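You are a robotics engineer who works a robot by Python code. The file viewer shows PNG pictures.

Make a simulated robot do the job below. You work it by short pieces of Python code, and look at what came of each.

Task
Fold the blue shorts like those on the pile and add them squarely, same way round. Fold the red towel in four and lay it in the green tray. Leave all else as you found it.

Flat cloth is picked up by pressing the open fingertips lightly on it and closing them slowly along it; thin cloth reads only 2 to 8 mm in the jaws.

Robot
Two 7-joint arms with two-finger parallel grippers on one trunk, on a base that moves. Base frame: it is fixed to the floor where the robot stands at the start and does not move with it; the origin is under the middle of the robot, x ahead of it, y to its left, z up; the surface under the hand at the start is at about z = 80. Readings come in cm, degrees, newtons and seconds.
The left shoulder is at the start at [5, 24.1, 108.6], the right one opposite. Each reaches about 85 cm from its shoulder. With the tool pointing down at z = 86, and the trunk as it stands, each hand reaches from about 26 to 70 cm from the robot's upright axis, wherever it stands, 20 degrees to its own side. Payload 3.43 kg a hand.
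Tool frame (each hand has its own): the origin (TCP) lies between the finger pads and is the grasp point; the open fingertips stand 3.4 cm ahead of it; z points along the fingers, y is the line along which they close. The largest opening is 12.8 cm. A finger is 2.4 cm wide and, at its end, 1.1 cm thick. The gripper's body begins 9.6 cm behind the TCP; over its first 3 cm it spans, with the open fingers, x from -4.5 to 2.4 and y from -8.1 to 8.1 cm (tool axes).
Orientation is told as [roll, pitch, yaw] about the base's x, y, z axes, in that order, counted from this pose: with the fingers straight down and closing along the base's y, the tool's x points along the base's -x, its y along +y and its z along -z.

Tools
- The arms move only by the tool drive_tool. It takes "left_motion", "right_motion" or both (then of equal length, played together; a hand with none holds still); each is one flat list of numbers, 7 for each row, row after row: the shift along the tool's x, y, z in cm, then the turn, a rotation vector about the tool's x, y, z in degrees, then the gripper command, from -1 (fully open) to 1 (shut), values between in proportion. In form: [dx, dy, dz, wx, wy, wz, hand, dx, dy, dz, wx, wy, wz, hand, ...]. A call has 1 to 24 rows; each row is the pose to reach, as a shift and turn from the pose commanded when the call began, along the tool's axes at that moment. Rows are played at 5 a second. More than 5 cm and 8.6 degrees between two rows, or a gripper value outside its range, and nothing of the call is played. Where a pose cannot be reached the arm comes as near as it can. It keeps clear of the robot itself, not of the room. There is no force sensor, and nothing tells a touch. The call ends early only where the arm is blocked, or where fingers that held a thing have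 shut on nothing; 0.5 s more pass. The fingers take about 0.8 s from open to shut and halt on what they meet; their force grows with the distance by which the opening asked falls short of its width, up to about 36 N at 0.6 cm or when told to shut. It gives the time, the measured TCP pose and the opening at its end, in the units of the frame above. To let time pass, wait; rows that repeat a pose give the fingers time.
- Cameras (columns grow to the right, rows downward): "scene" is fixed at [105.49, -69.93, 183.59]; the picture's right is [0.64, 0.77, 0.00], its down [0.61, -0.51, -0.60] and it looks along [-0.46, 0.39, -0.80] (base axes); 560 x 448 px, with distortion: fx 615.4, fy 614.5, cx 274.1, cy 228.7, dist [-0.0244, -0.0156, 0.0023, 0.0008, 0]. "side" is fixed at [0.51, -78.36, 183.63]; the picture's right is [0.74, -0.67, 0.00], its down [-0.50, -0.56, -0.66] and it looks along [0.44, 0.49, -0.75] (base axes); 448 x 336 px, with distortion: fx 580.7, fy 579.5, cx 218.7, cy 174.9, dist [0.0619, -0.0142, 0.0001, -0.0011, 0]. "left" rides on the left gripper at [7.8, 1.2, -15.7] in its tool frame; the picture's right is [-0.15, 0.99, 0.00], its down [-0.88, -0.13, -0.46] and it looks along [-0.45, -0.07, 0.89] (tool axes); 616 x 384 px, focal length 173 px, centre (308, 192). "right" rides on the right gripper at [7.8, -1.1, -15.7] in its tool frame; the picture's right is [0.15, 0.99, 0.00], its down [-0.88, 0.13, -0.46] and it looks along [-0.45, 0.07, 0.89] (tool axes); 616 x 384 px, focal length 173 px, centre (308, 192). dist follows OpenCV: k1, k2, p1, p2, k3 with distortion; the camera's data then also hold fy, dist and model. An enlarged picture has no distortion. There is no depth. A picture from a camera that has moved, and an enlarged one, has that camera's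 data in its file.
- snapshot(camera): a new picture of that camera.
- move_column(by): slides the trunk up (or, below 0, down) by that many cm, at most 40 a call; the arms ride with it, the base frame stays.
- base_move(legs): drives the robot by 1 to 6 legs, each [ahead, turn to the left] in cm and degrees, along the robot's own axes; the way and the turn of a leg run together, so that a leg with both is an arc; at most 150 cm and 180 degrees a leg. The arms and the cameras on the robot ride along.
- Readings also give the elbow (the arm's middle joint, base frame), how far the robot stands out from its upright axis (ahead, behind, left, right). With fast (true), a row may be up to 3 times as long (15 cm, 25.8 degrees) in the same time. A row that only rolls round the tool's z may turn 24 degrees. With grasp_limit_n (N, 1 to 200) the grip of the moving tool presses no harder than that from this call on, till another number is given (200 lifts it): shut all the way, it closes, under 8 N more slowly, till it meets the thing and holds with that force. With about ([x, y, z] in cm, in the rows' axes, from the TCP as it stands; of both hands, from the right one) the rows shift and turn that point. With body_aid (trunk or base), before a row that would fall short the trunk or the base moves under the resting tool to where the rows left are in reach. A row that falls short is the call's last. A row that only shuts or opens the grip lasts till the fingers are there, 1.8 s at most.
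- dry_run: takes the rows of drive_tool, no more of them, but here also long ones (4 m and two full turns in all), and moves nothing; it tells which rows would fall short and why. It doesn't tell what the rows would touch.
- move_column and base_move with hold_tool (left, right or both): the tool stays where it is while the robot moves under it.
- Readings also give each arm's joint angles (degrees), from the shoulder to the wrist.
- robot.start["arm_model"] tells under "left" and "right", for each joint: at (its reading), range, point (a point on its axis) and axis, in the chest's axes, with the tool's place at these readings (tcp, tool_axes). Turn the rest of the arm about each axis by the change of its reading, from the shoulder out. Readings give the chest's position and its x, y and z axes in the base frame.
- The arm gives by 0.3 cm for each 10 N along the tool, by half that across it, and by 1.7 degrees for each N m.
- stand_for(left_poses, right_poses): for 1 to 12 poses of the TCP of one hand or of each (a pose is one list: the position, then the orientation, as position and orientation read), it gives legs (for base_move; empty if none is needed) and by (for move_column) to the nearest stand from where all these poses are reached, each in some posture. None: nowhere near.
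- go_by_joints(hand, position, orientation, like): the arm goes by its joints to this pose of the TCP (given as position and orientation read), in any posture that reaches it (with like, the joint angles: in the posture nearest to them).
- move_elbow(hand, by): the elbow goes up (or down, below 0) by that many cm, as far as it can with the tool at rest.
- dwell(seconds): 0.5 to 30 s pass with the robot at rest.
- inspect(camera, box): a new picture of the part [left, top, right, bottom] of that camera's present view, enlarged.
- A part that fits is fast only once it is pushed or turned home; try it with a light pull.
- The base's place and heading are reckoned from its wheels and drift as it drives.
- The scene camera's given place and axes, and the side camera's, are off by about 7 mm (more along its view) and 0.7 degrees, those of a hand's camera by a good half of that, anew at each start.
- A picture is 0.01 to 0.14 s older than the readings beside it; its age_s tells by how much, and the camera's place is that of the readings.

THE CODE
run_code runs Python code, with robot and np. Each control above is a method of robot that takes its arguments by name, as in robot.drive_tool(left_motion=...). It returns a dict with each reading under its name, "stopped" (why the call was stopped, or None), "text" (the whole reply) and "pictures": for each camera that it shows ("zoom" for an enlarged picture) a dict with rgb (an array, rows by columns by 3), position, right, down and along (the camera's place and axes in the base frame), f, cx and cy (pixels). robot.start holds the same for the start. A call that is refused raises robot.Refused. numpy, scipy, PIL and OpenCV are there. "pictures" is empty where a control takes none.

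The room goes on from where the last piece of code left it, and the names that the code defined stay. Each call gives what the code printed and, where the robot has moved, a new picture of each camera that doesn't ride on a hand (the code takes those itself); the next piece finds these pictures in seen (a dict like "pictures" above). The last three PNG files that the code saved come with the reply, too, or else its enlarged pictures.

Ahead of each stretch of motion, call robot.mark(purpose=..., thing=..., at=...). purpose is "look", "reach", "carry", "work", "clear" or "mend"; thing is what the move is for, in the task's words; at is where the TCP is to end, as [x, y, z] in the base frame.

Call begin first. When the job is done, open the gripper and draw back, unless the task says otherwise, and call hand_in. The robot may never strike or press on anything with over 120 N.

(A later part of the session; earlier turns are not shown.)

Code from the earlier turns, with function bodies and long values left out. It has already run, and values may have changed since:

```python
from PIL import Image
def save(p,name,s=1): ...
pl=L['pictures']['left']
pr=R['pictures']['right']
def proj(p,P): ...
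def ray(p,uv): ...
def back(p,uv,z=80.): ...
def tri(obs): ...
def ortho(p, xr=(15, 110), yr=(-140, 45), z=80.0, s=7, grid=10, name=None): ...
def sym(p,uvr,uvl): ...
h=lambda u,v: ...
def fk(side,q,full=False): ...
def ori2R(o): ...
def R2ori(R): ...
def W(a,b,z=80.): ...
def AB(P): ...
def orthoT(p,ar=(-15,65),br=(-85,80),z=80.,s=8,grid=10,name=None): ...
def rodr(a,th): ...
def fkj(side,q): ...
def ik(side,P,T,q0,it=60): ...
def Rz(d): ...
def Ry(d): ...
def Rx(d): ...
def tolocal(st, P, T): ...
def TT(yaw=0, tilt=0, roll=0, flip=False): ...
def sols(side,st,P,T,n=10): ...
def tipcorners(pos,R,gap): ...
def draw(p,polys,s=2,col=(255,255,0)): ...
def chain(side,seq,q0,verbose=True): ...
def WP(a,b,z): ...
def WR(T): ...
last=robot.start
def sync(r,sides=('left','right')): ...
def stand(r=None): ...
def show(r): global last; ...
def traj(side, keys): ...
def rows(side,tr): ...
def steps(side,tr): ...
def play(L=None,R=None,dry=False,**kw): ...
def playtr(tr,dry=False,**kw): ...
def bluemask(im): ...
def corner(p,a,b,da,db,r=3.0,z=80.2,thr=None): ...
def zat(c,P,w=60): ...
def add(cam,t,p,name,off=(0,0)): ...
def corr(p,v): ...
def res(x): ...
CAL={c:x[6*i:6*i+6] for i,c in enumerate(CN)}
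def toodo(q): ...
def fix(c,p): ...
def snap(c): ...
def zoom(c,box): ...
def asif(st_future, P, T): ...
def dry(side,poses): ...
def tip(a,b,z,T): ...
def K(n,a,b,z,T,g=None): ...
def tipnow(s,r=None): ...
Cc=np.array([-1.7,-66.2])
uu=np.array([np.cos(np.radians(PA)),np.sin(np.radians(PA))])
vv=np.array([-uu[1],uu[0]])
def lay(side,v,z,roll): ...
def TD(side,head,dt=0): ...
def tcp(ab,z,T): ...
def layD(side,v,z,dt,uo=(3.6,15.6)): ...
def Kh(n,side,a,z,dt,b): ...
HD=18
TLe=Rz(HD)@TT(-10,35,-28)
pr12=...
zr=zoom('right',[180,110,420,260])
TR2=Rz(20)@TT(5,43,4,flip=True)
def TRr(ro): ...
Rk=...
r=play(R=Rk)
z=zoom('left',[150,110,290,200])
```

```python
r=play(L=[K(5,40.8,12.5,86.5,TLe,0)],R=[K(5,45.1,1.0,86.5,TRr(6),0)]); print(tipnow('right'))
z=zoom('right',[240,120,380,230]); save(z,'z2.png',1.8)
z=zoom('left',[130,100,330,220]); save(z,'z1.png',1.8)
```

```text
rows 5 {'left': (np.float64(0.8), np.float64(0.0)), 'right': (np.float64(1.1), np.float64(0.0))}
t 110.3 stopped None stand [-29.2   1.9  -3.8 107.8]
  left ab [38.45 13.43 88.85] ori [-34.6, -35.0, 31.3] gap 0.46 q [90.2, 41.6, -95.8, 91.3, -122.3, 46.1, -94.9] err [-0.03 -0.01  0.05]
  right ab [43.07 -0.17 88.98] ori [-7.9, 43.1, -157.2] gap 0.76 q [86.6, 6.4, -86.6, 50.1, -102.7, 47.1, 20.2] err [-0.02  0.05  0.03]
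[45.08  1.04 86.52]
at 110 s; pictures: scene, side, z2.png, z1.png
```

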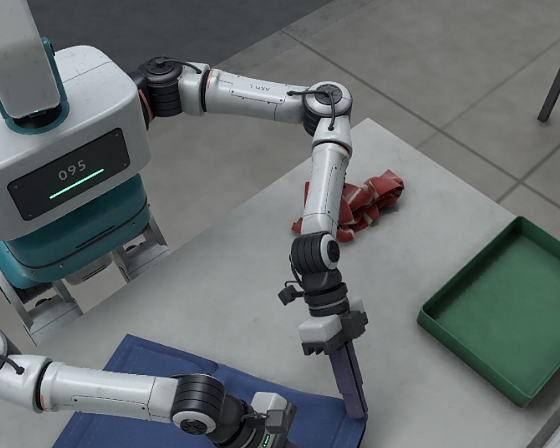

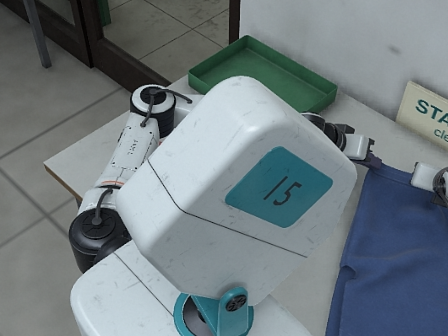

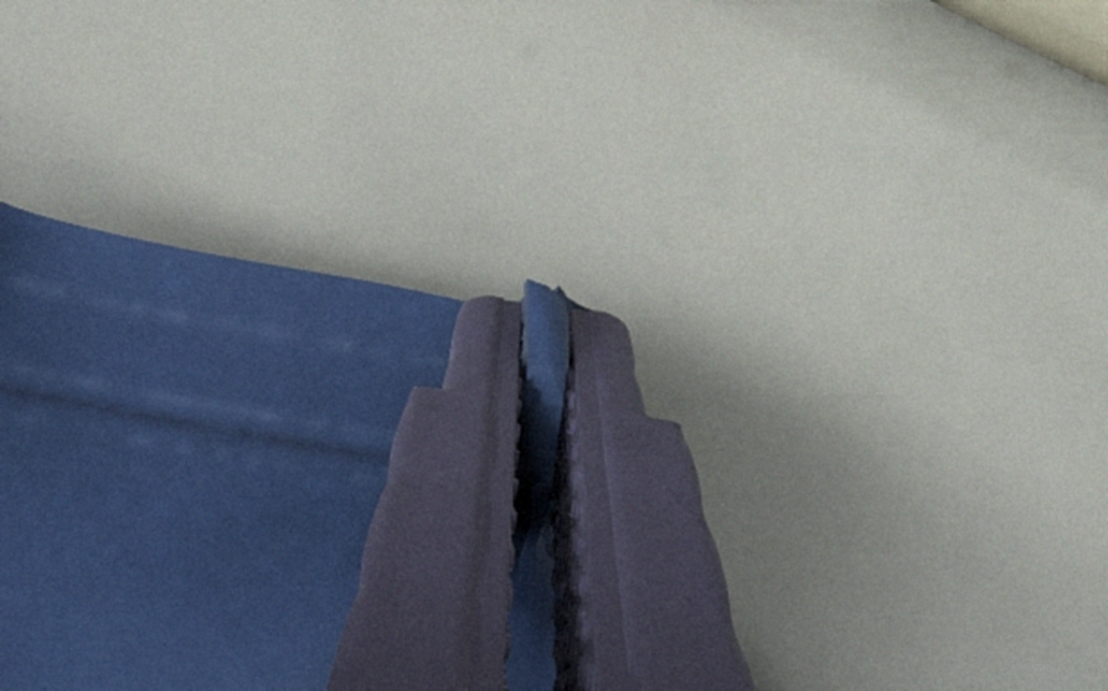

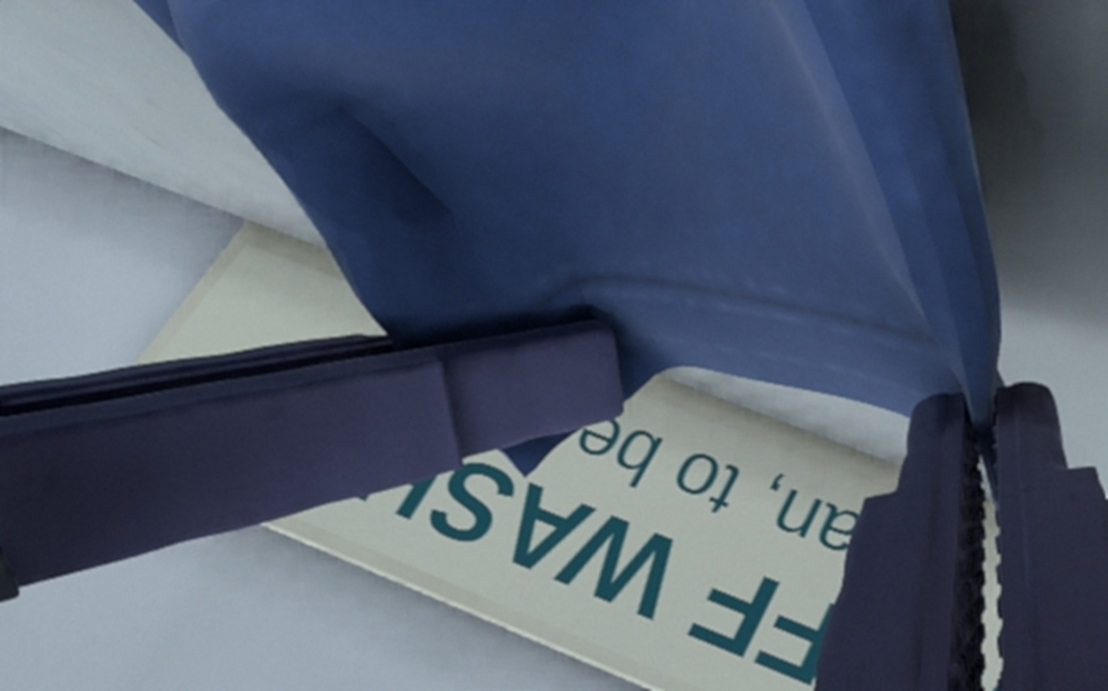

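```python
robot.mark(purpose='carry',thing='blue shorts',at=list(W(25,-5,116)))
def HL(head,dt,ro=-14): return Rz(head)@Ry(-dt)@TT(-10,35,ro)
def HR(head,dt): return Rz(head)@Ry(-dt)@TT(5,43,6,flip=True)
r=play(L=[K(7,36,10.8,94,HL(18,8,-20),0)],R=[K(7,40.2,-0.8,94,HR(20,4),0)]); print(tipnow('right'))
z=zat('scene',W(39,3,91),130); save(z,'z1.png',2)
z=zoom('right',[240,120,380,230]); save(z,'z2.png',1.8)
```

```text
rows 7 {'left': (np.float64(1.3), np.float64(1.6)), 'right': (np.float64(1.3), np.float64(0.6))}
t 112.4 stopped None stand [-29.2   1.9  -3.8 107.8]
  left ab [33.49 11.33 96.19] ori [-25.2, -43.7, 25.7] gap 0.46 q [99.5, 40.1, -95.0, 105.0, -127.0, 64.9, -88.6] err [ 0.02  0.02 -0.02]
  right ab [38.04 -1.98 96.25] ori [-8.5, 47.2, -157.9] gap 0.76 q [92.7, 19.7, -86.3, 75.9, -109.4, 51.3, 36.3] err [ 0.    0.1  -0.03]
[40.21 -0.7  93.97]
at 113 s; pictures: scene, side, z1.png, z2.png
```

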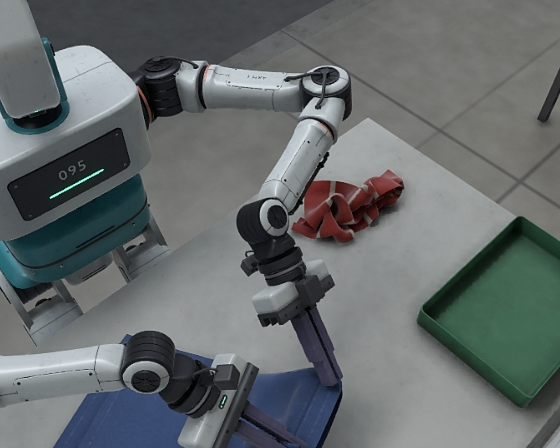

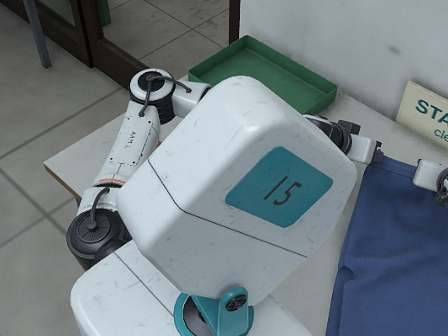

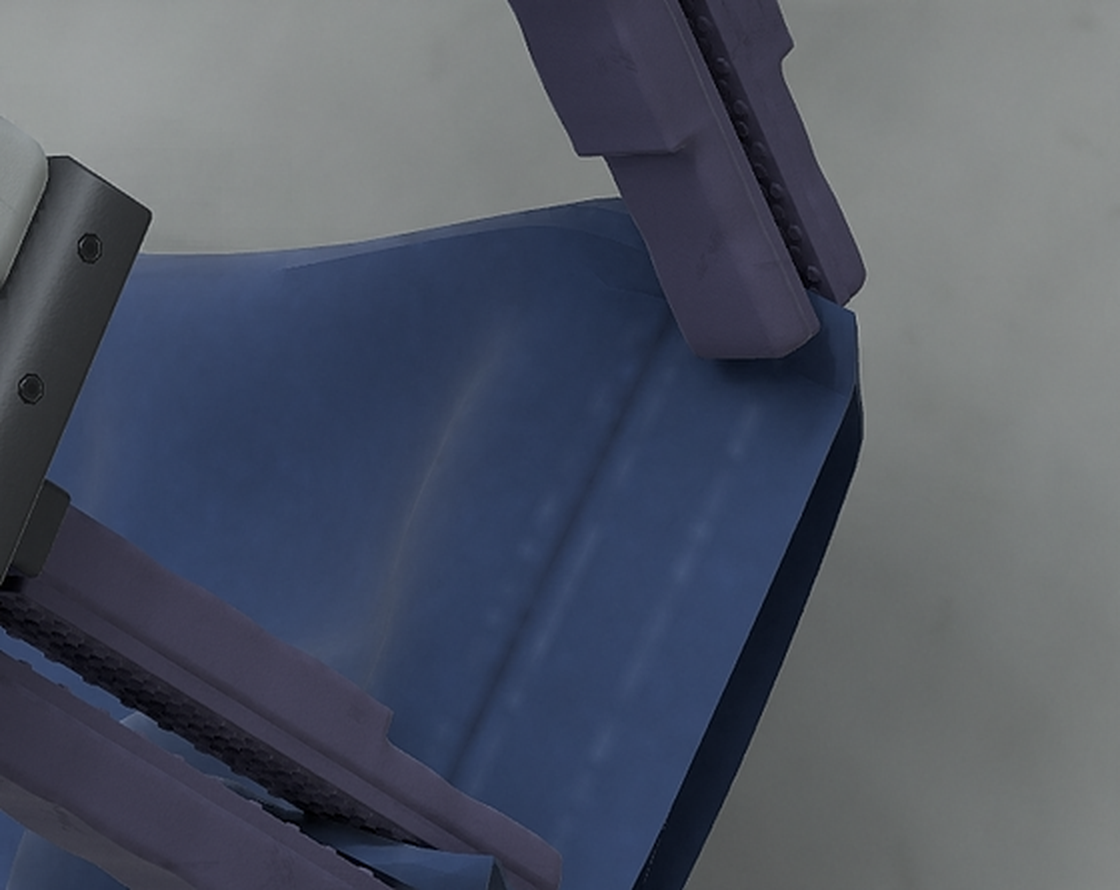

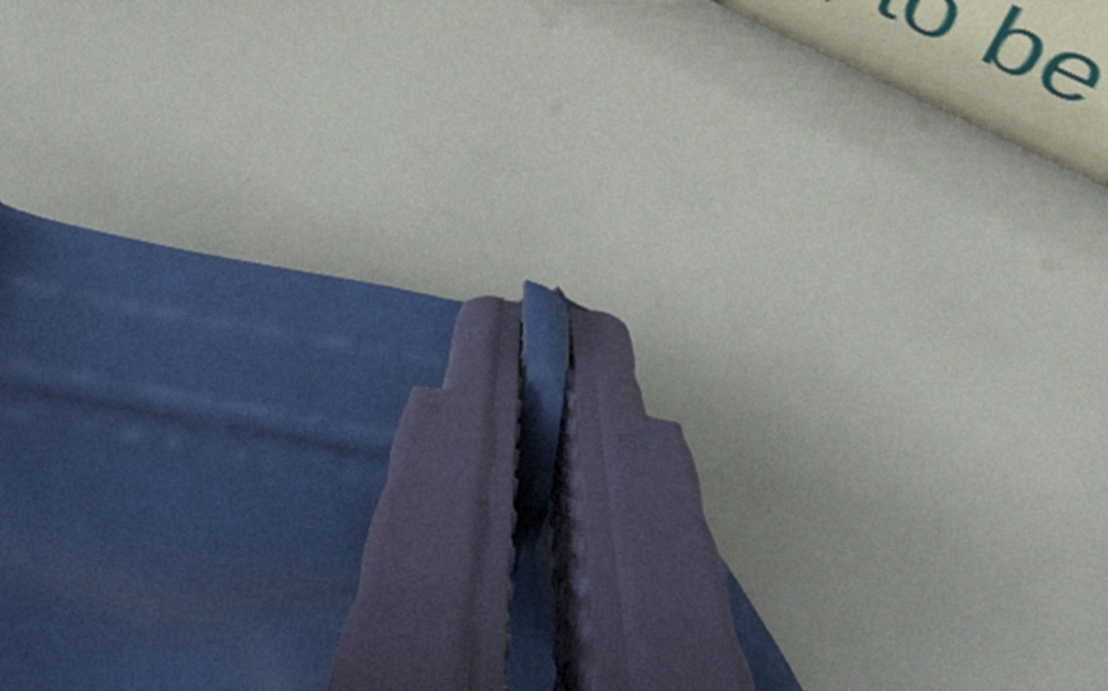

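```python
r=play(L=[K(5,30,8.8,97,HL(18,14,-20),0)],R=[K(5,34.0,-2.9,97,HR(20,10),0)]); print(tipnow('right'))
z=zat('scene',W(33,2,93),130); save(z,'z1.png',2)
z=zoom('right',[200,100,420,240]); save(z,'z2.png',1.8)
```

```text
rows 5 {'left': (np.float64(1.4), np.float64(1.2)), 'right': (np.float64(1.5), np.float64(1.2))}
t 114.0 stopped None stand [-29.2   1.9  -3.8 107.8]
  left ab [27.26  9.31 98.91] ori [-26.6, -49.7, 26.7] gap 0.46 q [102.2, 40.1, -94.2, 120.1, -134.0, 75.9, -77.6] err [ 0.    0.06 -0.05]
  right ab [31.61 -4.12 98.98] ori [-8.2, 53.1, -157.7] gap 0.76 q [93.6, 32.2, -85.3, 99.7, -120.6, 53.4, 50.8] err [-0.02  0.14 -0.03]
[33.99 -2.77 96.96]
at 114 s; pictures: scene, side, z1.png, z2.png
```

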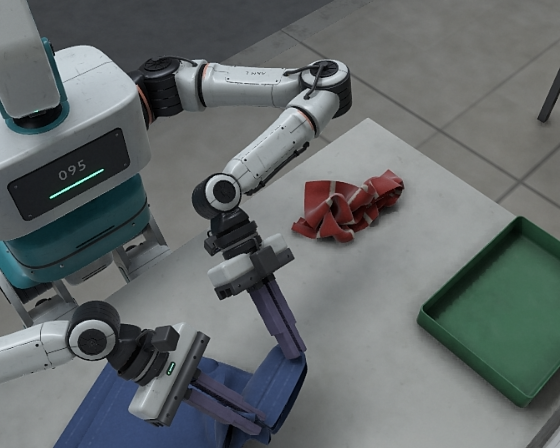

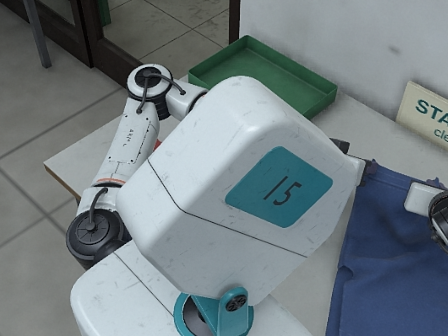

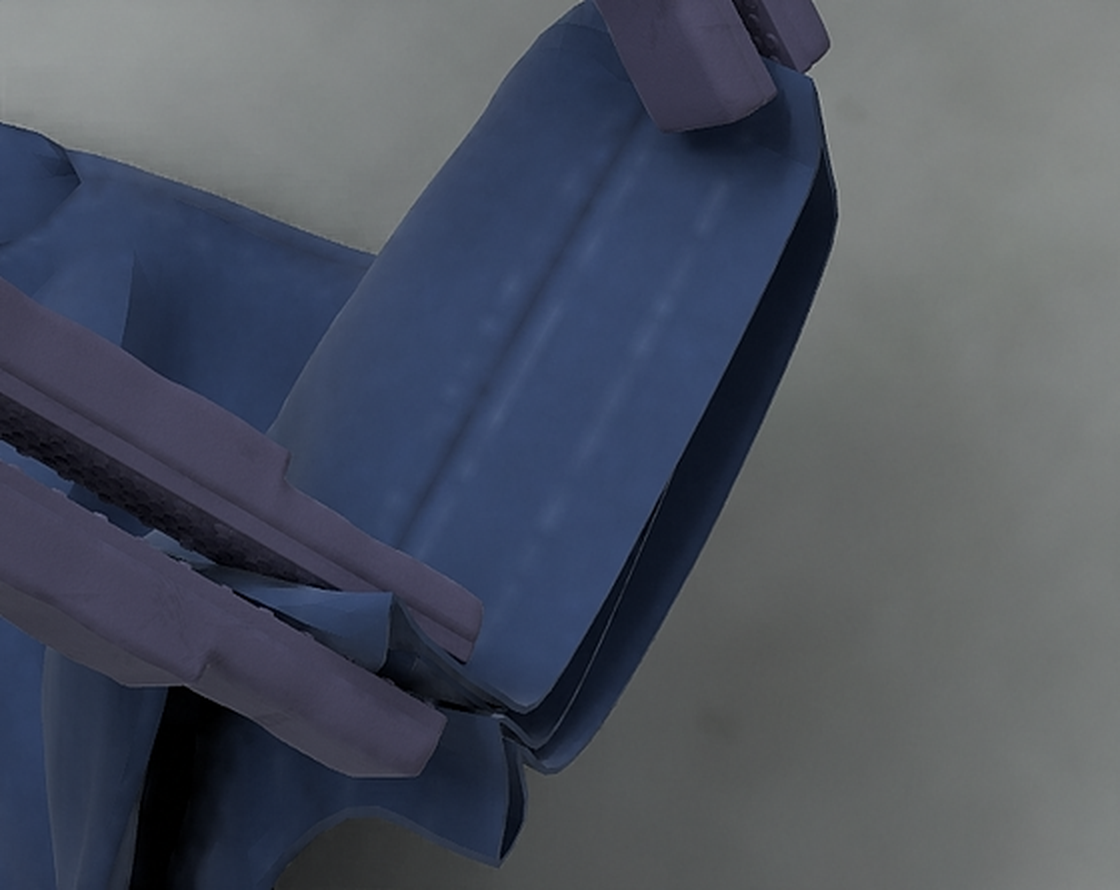

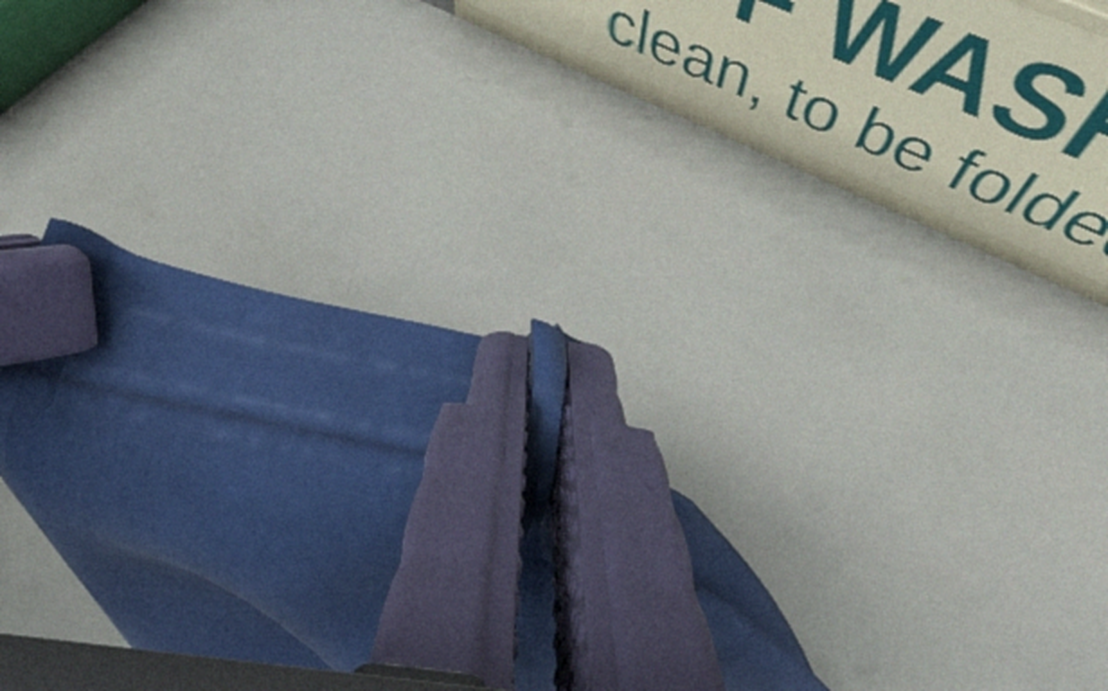

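```python
Lk=[K(4,26,7.3,106,HL(18,19,-17),0),K(5,22.5,6,116,HL(18,23,-14),0)]
Rk=[K(4,30,-4.5,106,HR(19,13),0),K(5,26.4,-5.8,116,HR(18,15),0)]
r=play(L=Lk,R=Rk,dry=True)
if 'every row is in reach' in r['text']:
    r=play(L=Lk,R=Rk)
    up=r['trunk travel left (down, up)'][1]
    r=robot.move_column(by=float(min(up-.3,14.8))); sync(r); show(r); print(tipnow('left'),tipnow('right'))
    z=zoom('scene',[20,220,330,448]); save(z,'z1.png',2)
    z=zoom('side',[300,0,448,336]); save(z,'z2.png',2.4)
    save(snap('left'),'l.png',2)
```

```text
rows 9 {'left': (np.float64(2.6), np.float64(1.5)), 'right': (np.float64(2.6), np.float64(0.8))}
every row is in reach
rows 9 {'left': (np.float64(2.6), np.float64(1.5)), 'right': (np.float64(2.6), np.float64(0.8))}
t 116.7 stopped None stand [-29.2   1.9  -3.8 107.9]
  left ab [ 19.52   6.13 117.74] ori [-17.3, -58.9, 20.9] gap 0.44 q [125.1, 27.9, -81.6, 116.1, -111.9, 97.6, -83.7] err [-0.02  0.04  0.08]
  right ab [ 23.74  -7.   117.77] ori [-9.0, 58.2, -160.4] gap 0.76 q [112.5, 38.4, -74.3, 107.6, -103.6, 68.8, 51.4] err [-0.09  0.12 -0.  ]
t 119.3 stopped None stand [-29.2   1.9  -3.8 122.7]
  left ab [ 19.61   6.13 132.35] ori [-17.2, -58.9, 20.8] gap 0.44 q [125.2, 28.0, -82.0, 116.2, -111.9, 97.3, -83.6] err [0. 0. 0.]
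  right ab [ 23.83  -6.99 132.37] ori [-9.1, 58.2, -160.4] gap 0.76 q [112.6, 38.5, -74.7, 107.6, -103.7, 68.4, 51.5] err [0. 0. 0.]
[ 22.56   6.03 130.67] [ 26.41  -5.66 130.6 ]
at 122 s; pictures: scene, side, z1.png, z2.png, l.png
```

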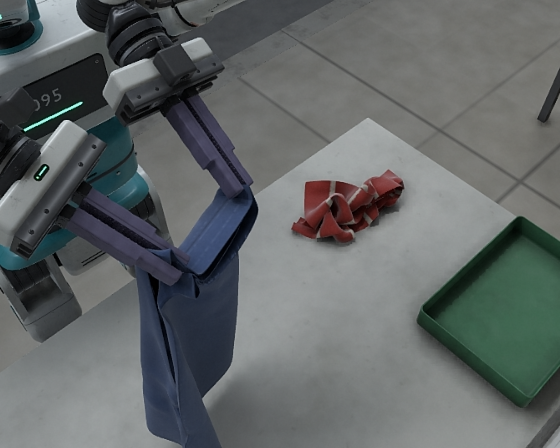

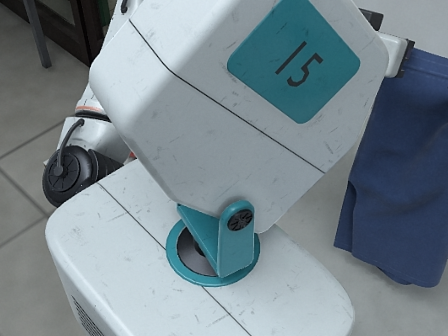

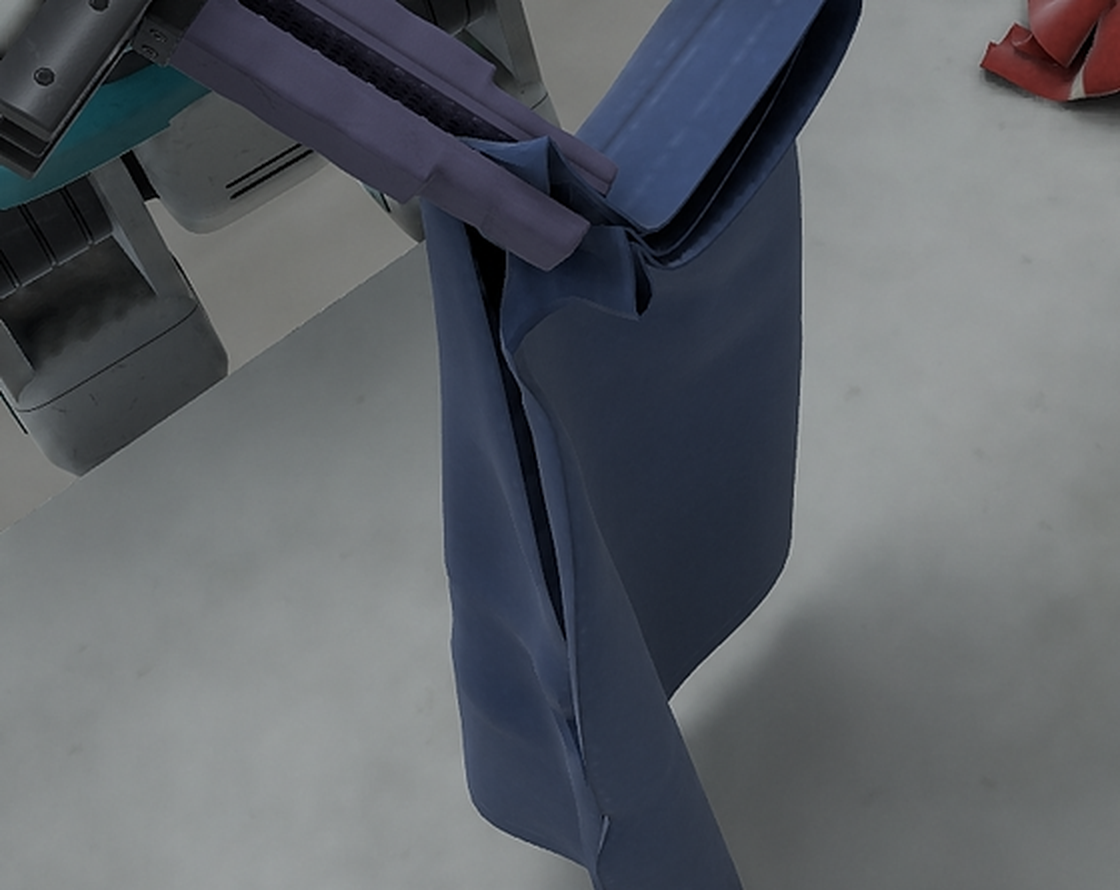

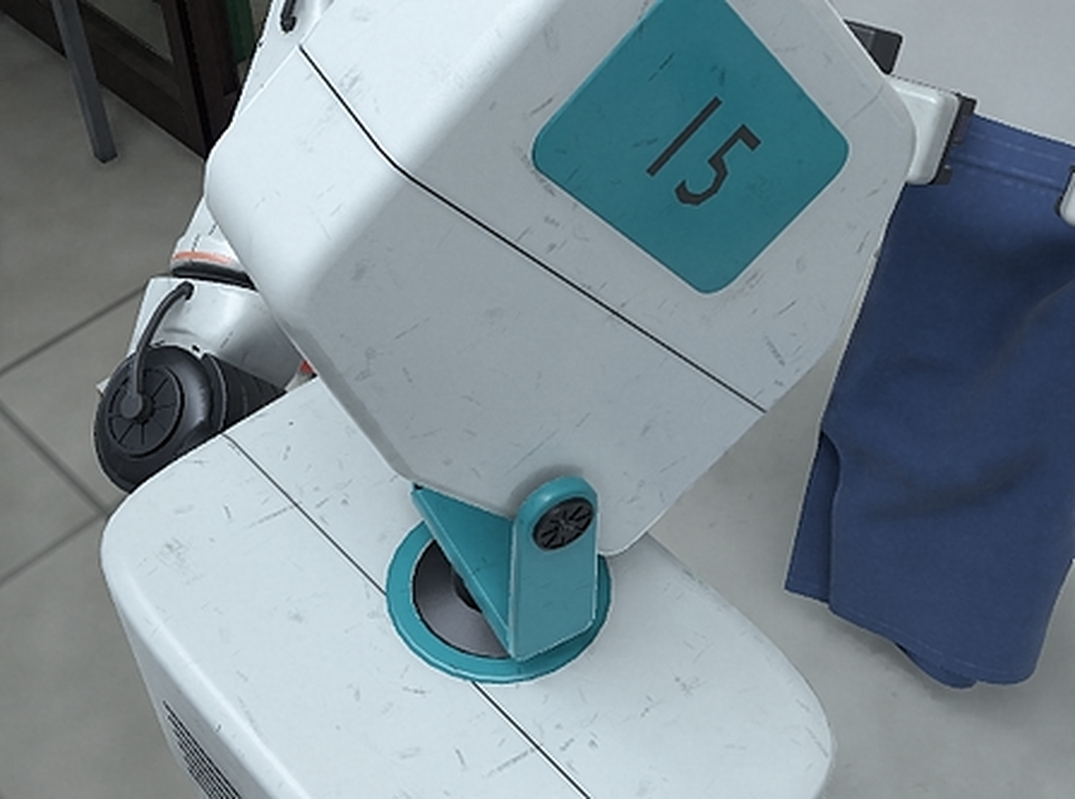

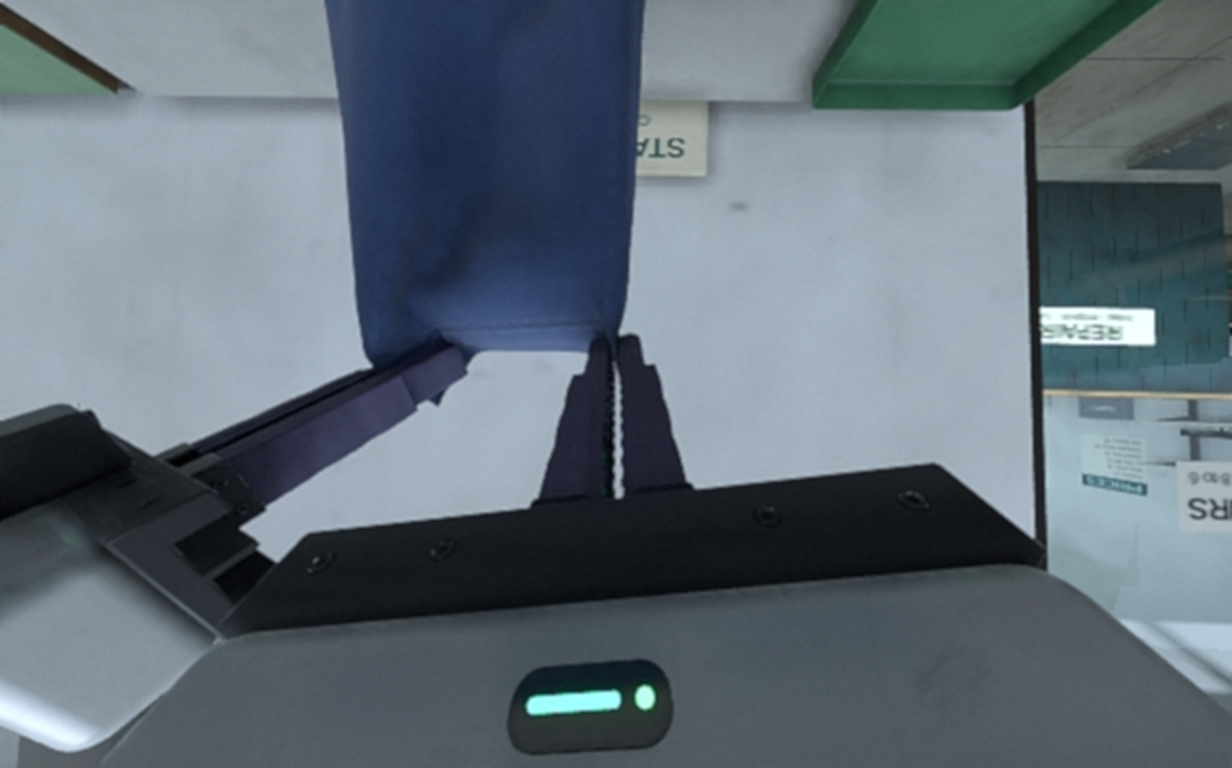

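```python
zs=zoom('scene',[110,310,280,448]); save(zs,'z1.png',2)
zd=zoom('side',[320,170,448,300]); save(zd,'z2.png',2.4)
S=snap('scene'); D=snap('side')
def vline(p,uv,zs_): return [AB(back(p,uv,z)).round(1) for z in zs_]
print('side: inner hem corner',vline(D,(334,245),(82,85,88)))
print('side: hem right',vline(D,(437,287),(82,85,88)))
print('scene: hem right',vline(S,(150,432),(82,85,88)))
print('scene: inner hem',vline(S,(232,360),(82,85,88)))
print('scene: flute',vline(S,(185,447),(82,85,88,95)),vline(S,(222,447),(82,85,88,95)))
```

```text
side: inner hem corner [array([19.4,  7.5, 82. ]), array([17.4,  6.5, 85. ]), array([15.5,  5.6, 88. ])]
side: hem right [array([ 25.7, -12.9,  82. ]), array([ 23.6, -13.2,  85. ]), array([ 21.4, -13.6,  88. ])]
scene: hem right [array([ 18.7, -12.9,  82. ]), array([ 19.9, -13.2,  85. ]), array([ 21. , -13.5,  88. ])]
scene: inner hem [array([18.1,  5.4, 82. ]), array([19.3,  4.6, 85. ]), array([20.5,  3.8, 88. ])]
scene: flute [array([ 24.6, -10.2,  82. ]), array([ 25.6, -10.5,  85. ]), array([ 26.6, -10.9,  88. ]), array([ 28.9, -11.7,  95. ])] [array([28.7, -5.8, 82. ]), array([29.5, -6.2, 85. ]), array([30.4, -6.7, 88. ]), array([32.5, -7.8, 95. ])]
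at 128 s; pictures: z1.png, z2.png
```

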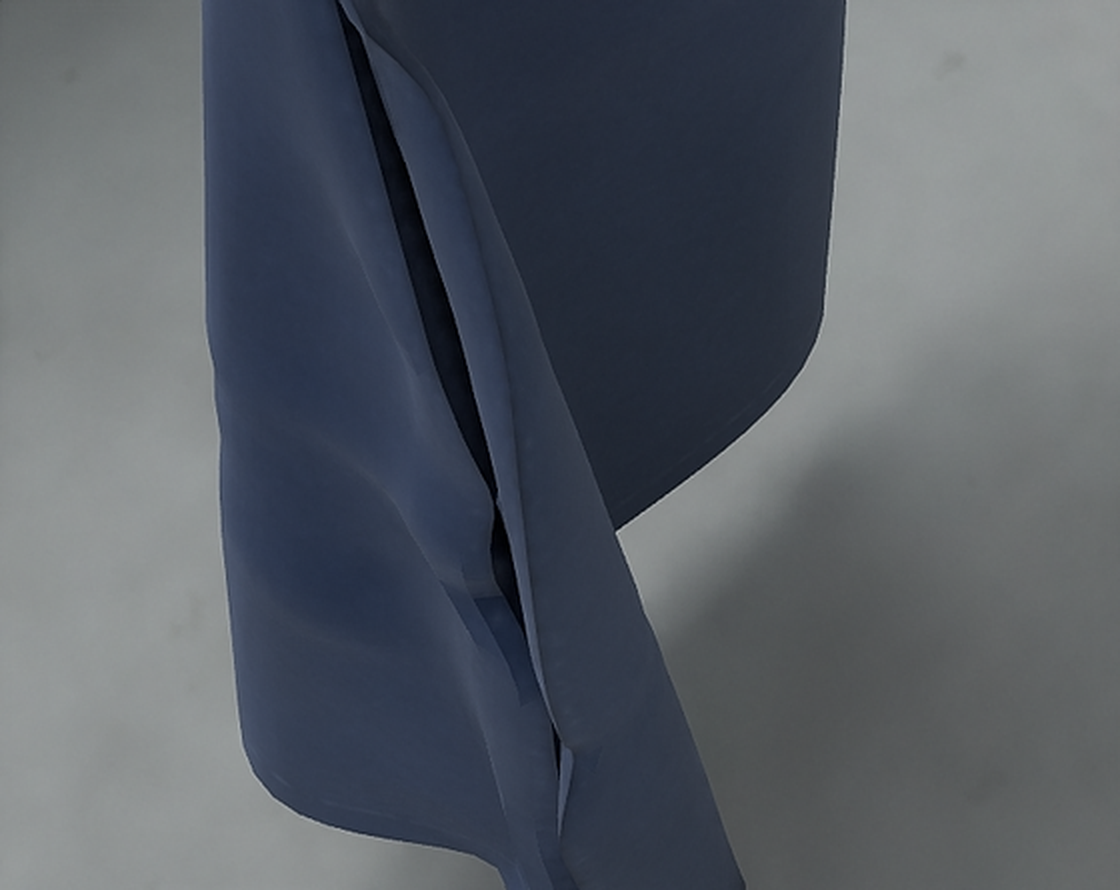

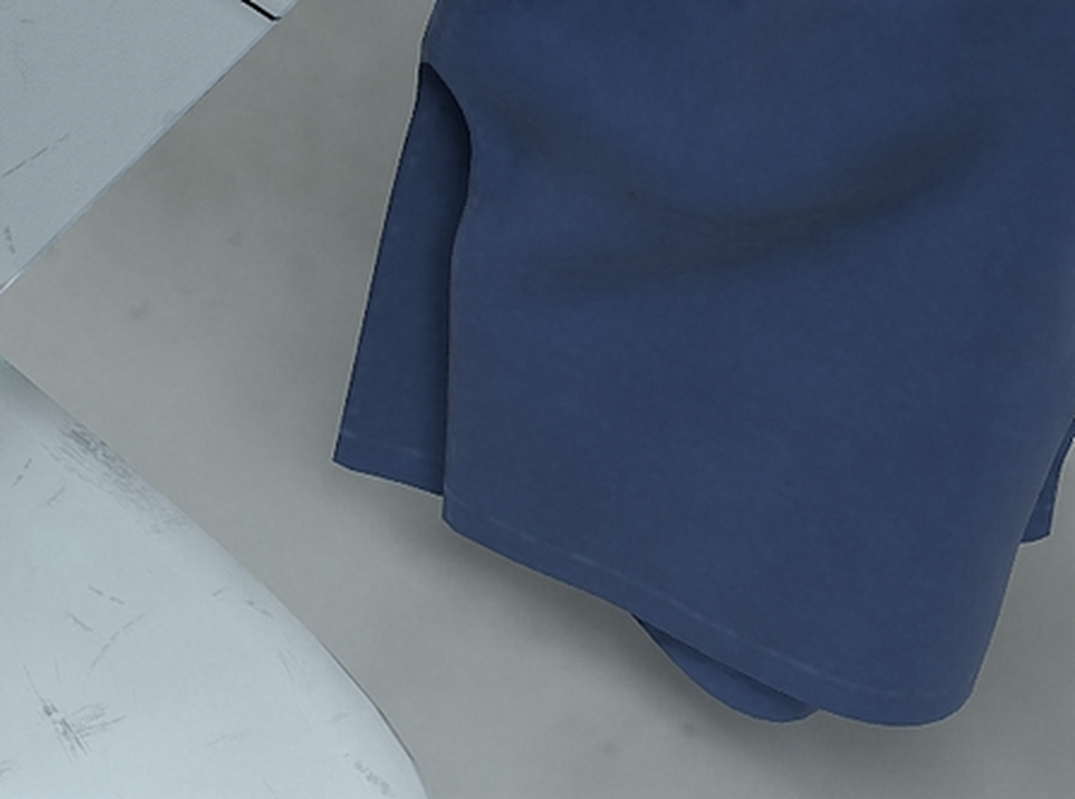

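```python
def HLR(mid,head,dt,tip_deg,sep=12.3,roL=-14,dtR=-8):
    # mid: (a,b,z) midway between the fingertips; head: where the fingers point; tip_deg>0: the right (side) end lower
    Rr=Rz(head)@Rx(tip_deg); d=Rr@np.array([0,sep/2,0]); m=np.array(mid,float)
    return (m+d,Rr@HL(0,dt,roL)),(m-d,Rr@HR(0,dt+dtR))
def both(seq):
    Lk=[];Rk=[]
    for n,*a in seq:
        (pl_,Tl),(pr_,Tr)=HLR(*a); Lk.append(K(n,*pl_,Tl,0)); Rk.append(K(n,*pr_,Tr,0))
    return Lk,Rk
Lk,Rk=both([(6,(24.5,0.2,131.5),18,23,14)])
r=play(L=Lk,R=Rk,dry=True)
if 'every row is in reach' in r['text']:
    r=play(L=Lk,R=Rk)
    zs=zoom('scene',[60,200,360,448]); save(zs,'z1.png',2)
    zd=zoom('side',[300,120,448,320]); save(zd,'z2.png',2.4)
```

```text
rows 6 {'left': (np.float64(0.4), np.float64(2.3)), 'right': (np.float64(0.1), np.float64(2.3))}
every row is in reach
rows 6 {'left': (np.float64(0.4), np.float64(2.3)), 'right': (np.float64(0.1), np.float64(2.3))}
t 129.4 stopped None stand [-29.2   1.9  -3.8 122.7]
  left ab [ 19.74   5.55 134.89] ori [8.6, -56.4, -0.8] gap 0.44 q [132.9, 20.8, -86.5, 104.6, -103.6, 100.3, -96.9] err [-0.09 -0.01  0.05]
  right ab [ 23.89  -7.19 131.81] ori [-33.7, 55.5, 179.3] gap 0.74 q [107.0, 42.8, -71.4, 108.8, -101.0, 61.1, 56.8] err [-0.    0.    0.19]
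at 131 s; pictures: scene, side, z1.png, z2.png
```

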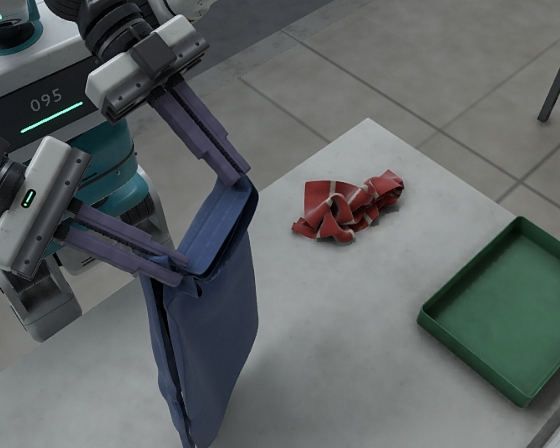

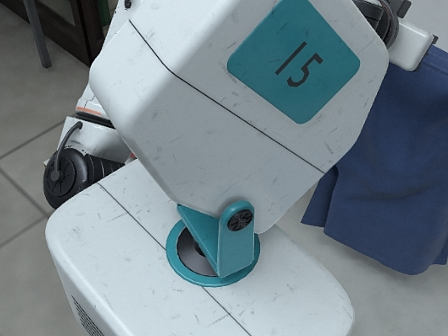

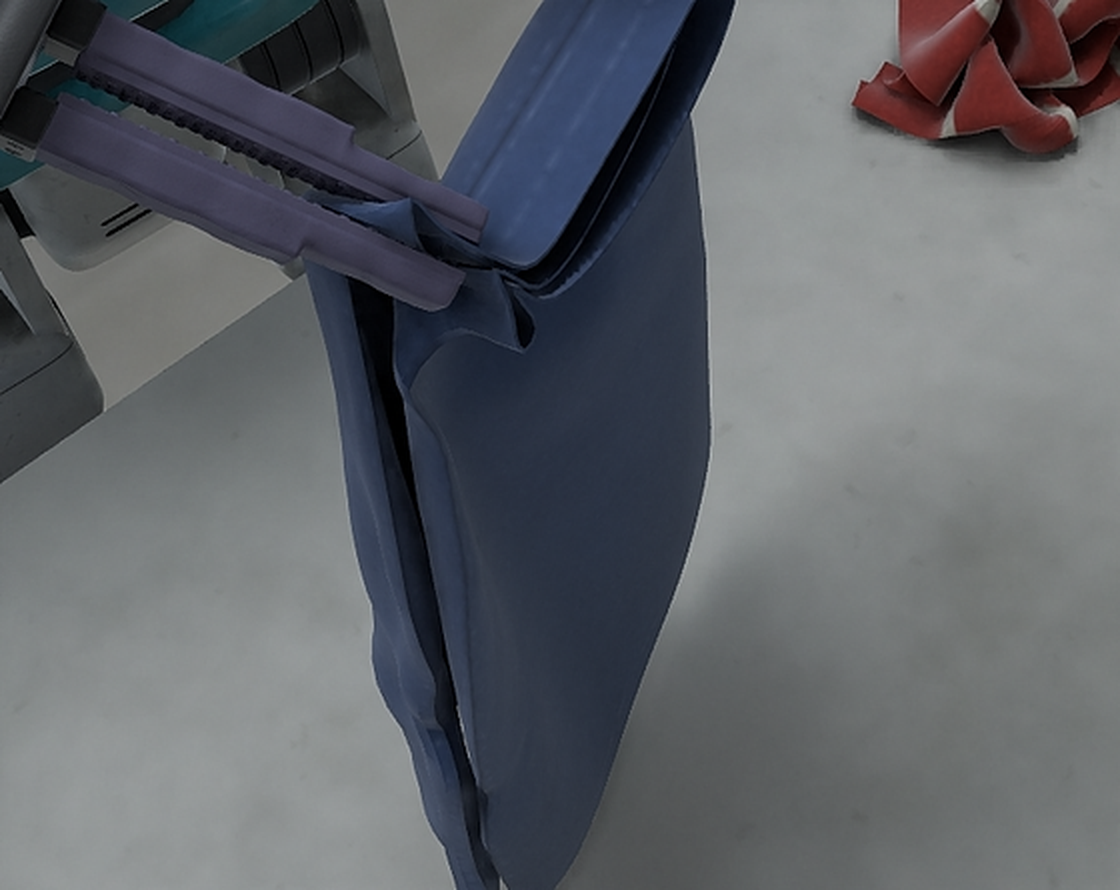

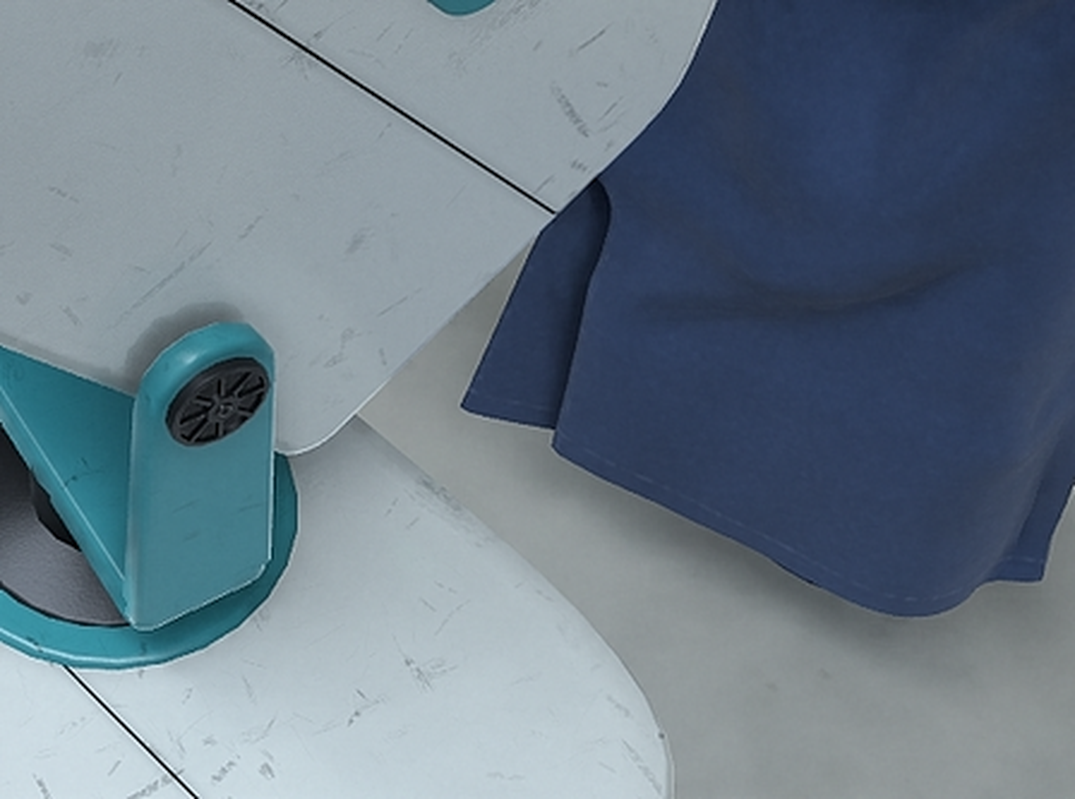

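```python
S=snap('scene'); D=snap('side')
zs2_=zoom('scene',[200,280,300,400]); save(zs2_,'z1.png',1.5)
f=lambda uv:np.array(uv)/2.4
for nm,uv in[('inner low leg',(463,407)),('inner top leg',(553,446)),('lowest',(910,615)),('outer',(1042,579))]:
    print(nm,vline(zd,f(uv),(84,86,88,90,92)))
for uv in[(258,332),(240,368),(215,432),(200,446)]: print('scene',uv,vline(S,uv,(84,86,88,90,92)))
print(tipnow('left'),tipnow('right'))
```

```text
inner low leg [array([18. , 15.4, 84. ]), array([16.7, 14.6, 86. ]), array([15.4, 13.8, 88. ]), array([14.1, 13. , 90. ]), array([12.8, 12.2, 92. ])]
inner top leg [array([19.4, 10.4, 84. ]), array([18. ,  9.7, 86. ]), array([16.7,  9. , 88. ]), array([15.4,  8.3, 90. ]), array([14. ,  7.6, 92. ])]
lowest [array([23.7, -8.6, 84. ]), array([22.3, -8.9, 86. ]), array([20.9, -9.2, 88. ]), array([19.4, -9.5, 90. ]), array([18. , -9.8, 92. ])]
outer [array([ 30.2, -12.1,  84. ]), array([ 28.6, -12.4,  86. ]), array([ 27.1, -12.6,  88. ]), array([ 25.5, -12.9,  90. ]), array([ 24. , -13.1,  92. ])]
scene (258, 332) [array([17.9, 11.9, 84. ]), array([18.7, 11.2, 86. ]), array([19.5, 10.5, 88. ]), array([20.3,  9.8, 90. ]), array([21.1,  9.2, 92. ])]
scene (240, 368) [array([20.9,  5. , 84. ]), array([21.7,  4.4, 86. ]), array([22.4,  3.9, 88. ]), array([23.2,  3.3, 90. ]), array([24. ,  2.8, 92. ])]
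scene (215, 432) [array([26.6, -5.3, 84. ]), array([27.3, -5.7, 86. ]), array([27.9, -6. , 88. ]), array([28.5, -6.3, 90. ]), array([29.2, -6.7, 92. ])]
scene (200, 446) [array([26.7, -8.6, 84. ]), array([27.4, -8.8, 86. ]), array([28. , -9.1, 88. ]), array([28.6, -9.4, 90. ]), array([29.3, -9.6, 92. ])]
[ 22.57   5.88 133.03] [ 26.33  -5.46 130.21]
at 132 s; pictures: z1.png
```

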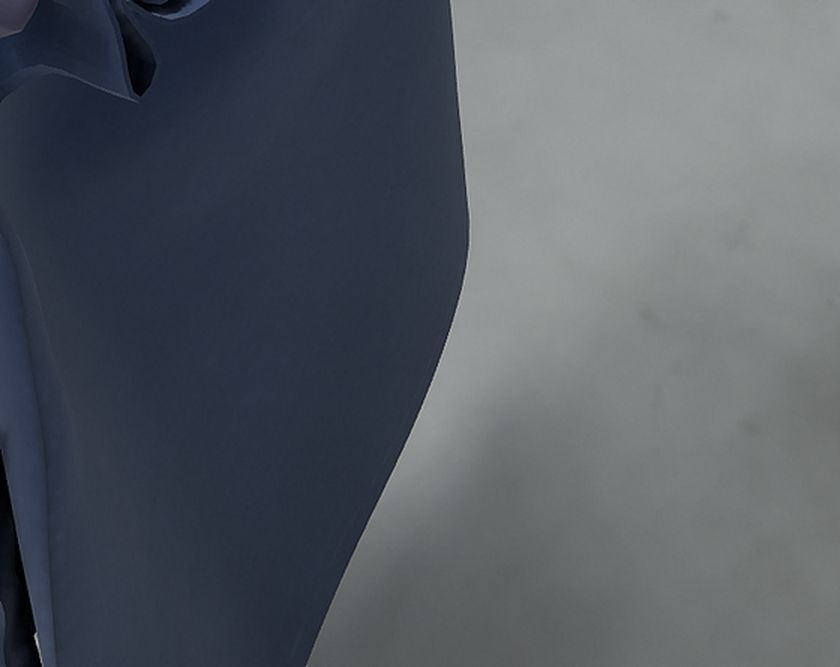

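```python
plx=None
zz=Image.open('z3.png') if False else None
# pl11 was overwritten; rebuild the earlier left view from its told pose
def camfrom(side,pos,ori):
    Rm=ori2R(ori); ref=robot.start; p0=pl if side=='left' else pr
    R00=ori2R(ref[side+'_orientation']); P00=np.array(ref[side+'_position'])
    q=dict(p0); q['position']=np.array(pos)+Rm@(R00.T@(p0['position']-P00))
    for k in('right','down','along'): q[k]=Rm@R00.T@p0[k]
    return corr(q,CAL[side])
c=camfrom('left',W(31.71,-9.14,103.68),[-53.9,-30.4,21.0])
for nm,uv in[('pink',(280,16)),('pink2',(262,2)),('purple end',(308,65)),('purple',(228,0)),('case base',(245,50)),('case base2',(205,0)),('green near edge',(328,0))]:
    print(nm,AB(back(c,np.array(uv)/2,80)).round(0))
def pileM(u,v,z): return np.r_[Cc+u*uu+v*vv,z]
PH1=[(pileM(16.8,31,131.5),85,30,14),(pileM(16.8,27,127),85,28,14),(pileM(13.9,13.5,117),86,14,12),(pileM(11,0.5,106.5),89,3,8)]
PH2=[(pileM(9,9,105),93,5,3),(pileM(8.3,20,96),95.3,10,0),(pileM(8.3,25.7,84),95.3,14,0)]
s=stand()
for st in[(-32,-80,25,122.7),(-32,-86,35,122.7)]:
    print(st)
    for k,side in enumerate(('left','right')):
        chain(side,[(st,(lambda P,T:P-3.4*T[:,2])(*HLR(*a)[k]),HLR(*a)[k][1]) for a in PH1+PH2],last[side+'_joint angles'])
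```

```text
pink [  20. -115.   80.]
pink2 [  18. -119.   80.]
purple end [  27. -125.   80.]
purple [  15. -144.   80.]
case base [  22. -178.   80.]
case base2 [  12. -167.   80.]
green near edge [ 21. -84.  80.]
(-32, -80, 25, 122.7)
left 25 [  5. -36. 135.] loc [52. 24. 12.] err 0.0 [ 137.   25. -107.   98. -109.  112.  -86.] elb [25. 35. 21.] wr [38.  8. 22.] d 42.9
left 25 [  6. -40. 130.] loc [51. 20.  7.] err 0.0 [ 135.   20. -107.  101. -105.  113.  -76.] elb [27. 33. 21.] wr [37.  5. 19.] d 41.8
left 25 [  4. -54. 121.] loc [44.  9. -2.] err 0.0 [ 129.    5. -102.  101.  -87.  112.  -48.] elb [30. 25. 19.] wr [32. -5. 13.] d 41.8
left 25 [  2. -67. 110.] loc [ 37.  -2. -13.] err 0.0 [ 119.  -13. -100.   97.  -82.  106.  -22.] elb [31. 15. 14.] wr [ 27. -13.   6.] d 43.6
left 25 [ -0. -59. 108.] loc [ 37.   6. -15.] err 0.0 [ 119.   -2. -106.  114.  -87.  103.  -11.] elb [32. 21. 15.] wr [26. -6.  2.] d 36.7
left 25 [ -2. -49.  98.] loc [ 40.  16. -24.] err 0.0 [ 112.    5. -126.  123. -105.   96.   -2.] elb [34. 25. 10.] wr [28.  3. -9.] d 32.7
left 25 [ -3. -43.  86.] loc [ 42.  21. -37.] err 0.0 [  96.    3. -144.  112. -122.   90.    4.] elb [36. 25.  2.] wr [ 30.   7. -22.] d 37.3
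right 25 [ 19. -37. 131.] loc [64. 17.  9.] err 0.0 [ 99.  -5. -59.  36. -70.  57. -20.] elb [ 35. -20.   6.] wr [58. -4. 17.] d 59.3
right 25 [ 19. -41. 127.] loc [63. 13.  4.] err 0.0 [ 92.   6. -62.  53. -72.  56. -15.] elb [ 36. -26.   2.] wr [57. -7. 14.] d 56.3
right 25 [ 18. -55. 118.] loc [56.  2. -5.] err 0.0 [ 86.  28. -66.  80. -72.  65.  -9.] elb [ 33. -37.  -1.] wr [ 53. -16.   9.] d 49.2
right 25 [ 16. -67. 108.] loc [ 49.  -8. -15.] err 0.0 [ 78.  46. -68.  98. -72.  70. -15.] elb [ 28. -45.  -4.] wr [ 48. -24.   3.] d 43.0
right 25 [ 13. -58. 107.] loc [ 50.   1. -15.] err 0.0 [ 80.  33. -72.  94. -81.  65. -12.] elb [ 32. -39.  -4.] wr [ 48. -15.   2.] d 44.4
right 25 [ 12. -47.  98.] loc [ 53.  11. -24.] err 0.0 [ 72.  15. -77.  78. -89.  51. -19.] elb [ 34. -30.  -9.] wr [51. -5. -8.] d 49.9
right 25 [ 11. -42.  86.] loc [ 55.  16. -37.] err 0.0 [ 59.   1. -76.  52. -86.  41. -42.] elb [ 32. -23. -15.] wr [ 52.  -1. -21.] d 56.5
(-32, -86, 35, 122.7)
left 35 [  5. -36. 135.] loc [59. 19. 12.] err 0.0 [ 129.   20. -102.   87. -118.  103.  -96.] elb [28. 33. 19.] wr [42.  7. 22.] d 46.9
left 35 [  6. -40. 130.] loc [57. 16.  7.] err 0.0 [ 126.   17. -101.   92. -116.  107.  -87.] elb [30. 31. 18.] wr [41.  3. 19.] d 45.4
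left 35 [  4. -54. 121.] loc [48.  6. -2.] err 0.0 [ 120.    5.  -96.   96. -101.  113.  -60.] elb [32. 25. 15.] wr [34. -5. 13.] d 43.6
left 35 [  2. -67. 110.] loc [ 39.  -4. -13.] err 0.0 [110. -11. -94.  97. -96. 111. -32.] elb [33. 16. 10.] wr [ 27. -13.   6.] d 43.5
left 35 [ -0. -59. 108.] loc [ 41.   4. -15.] err 0.0 [ 109.    2. -100.  112. -102.  109.  -25.] elb [34. 23. 10.] wr [28. -5.  2.] d 37.6
left 35 [ -2. -49.  98.] loc [ 46.  14. -24.] err 0.0 [ 102.   13. -119.  117. -121.  101.  -20.] elb [35. 29.  5.] wr [32.  3. -9.] d 35.3
left 35 [ -3. -43.  86.] loc [ 49.  18. -37.] err 0.0 [  89.   12. -133.  105. -137.   92.  -17.] elb [36. 29. -2.] wr [ 34.   7. -22.] d 40.4
right 35 [ 19. -37. 131.] loc [69. 11.  9.] err 0.0 [ 99.  -0. -61.  34. -73.  55. -17.] elb [ 35. -22.   6.] wr [60. -9. 17.] d 59.5
right 35 [ 19. -41. 127.] loc [67.  7.  4.] err 0.0 [ 93.  11. -63.  53. -75.  53. -10.] elb [ 36. -29.   2.] wr [ 58. -12.  14.] d 56.3
right 35 [ 18. -55. 118.] loc [59. -3. -5.] err 0.0 [ 86.  34. -67.  83. -75.  62.  -3.] elb [ 32. -40.  -1.] wr [ 52. -20.   9.] d 48.5
right 35 [ 16. -67. 108.] loc [ 50. -12. -15.] err 0.0 [ 79.  52. -70. 102. -75.  66.  -8.] elb [ 25. -47.  -3.] wr [ 46. -27.   3.] d 41.7
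right 35 [ 13. -58. 107.] loc [ 53.  -3. -15.] err 0.0 [ 81.  38. -73.  96. -84.  62.  -5.] elb [ 30. -42.  -4.] wr [ 48. -18.   2.] d 43.9
right 35 [ 12. -47.  98.] loc [ 58.   7. -24.] err 0.0 [ 73.  20. -78.  77. -92.  48. -14.] elb [ 34. -33.  -8.] wr [52. -9. -8.] d 50.3
right 35 [ 11. -42.  86.] loc [ 61.  12. -37.] err 0.0 [ 61.   4. -76.  49. -86.  38. -38.] elb [ 32. -25. -15.] wr [ 55.  -5. -21.] d 57.1
at 132 s; pictures: none, as the robot has not moved
```

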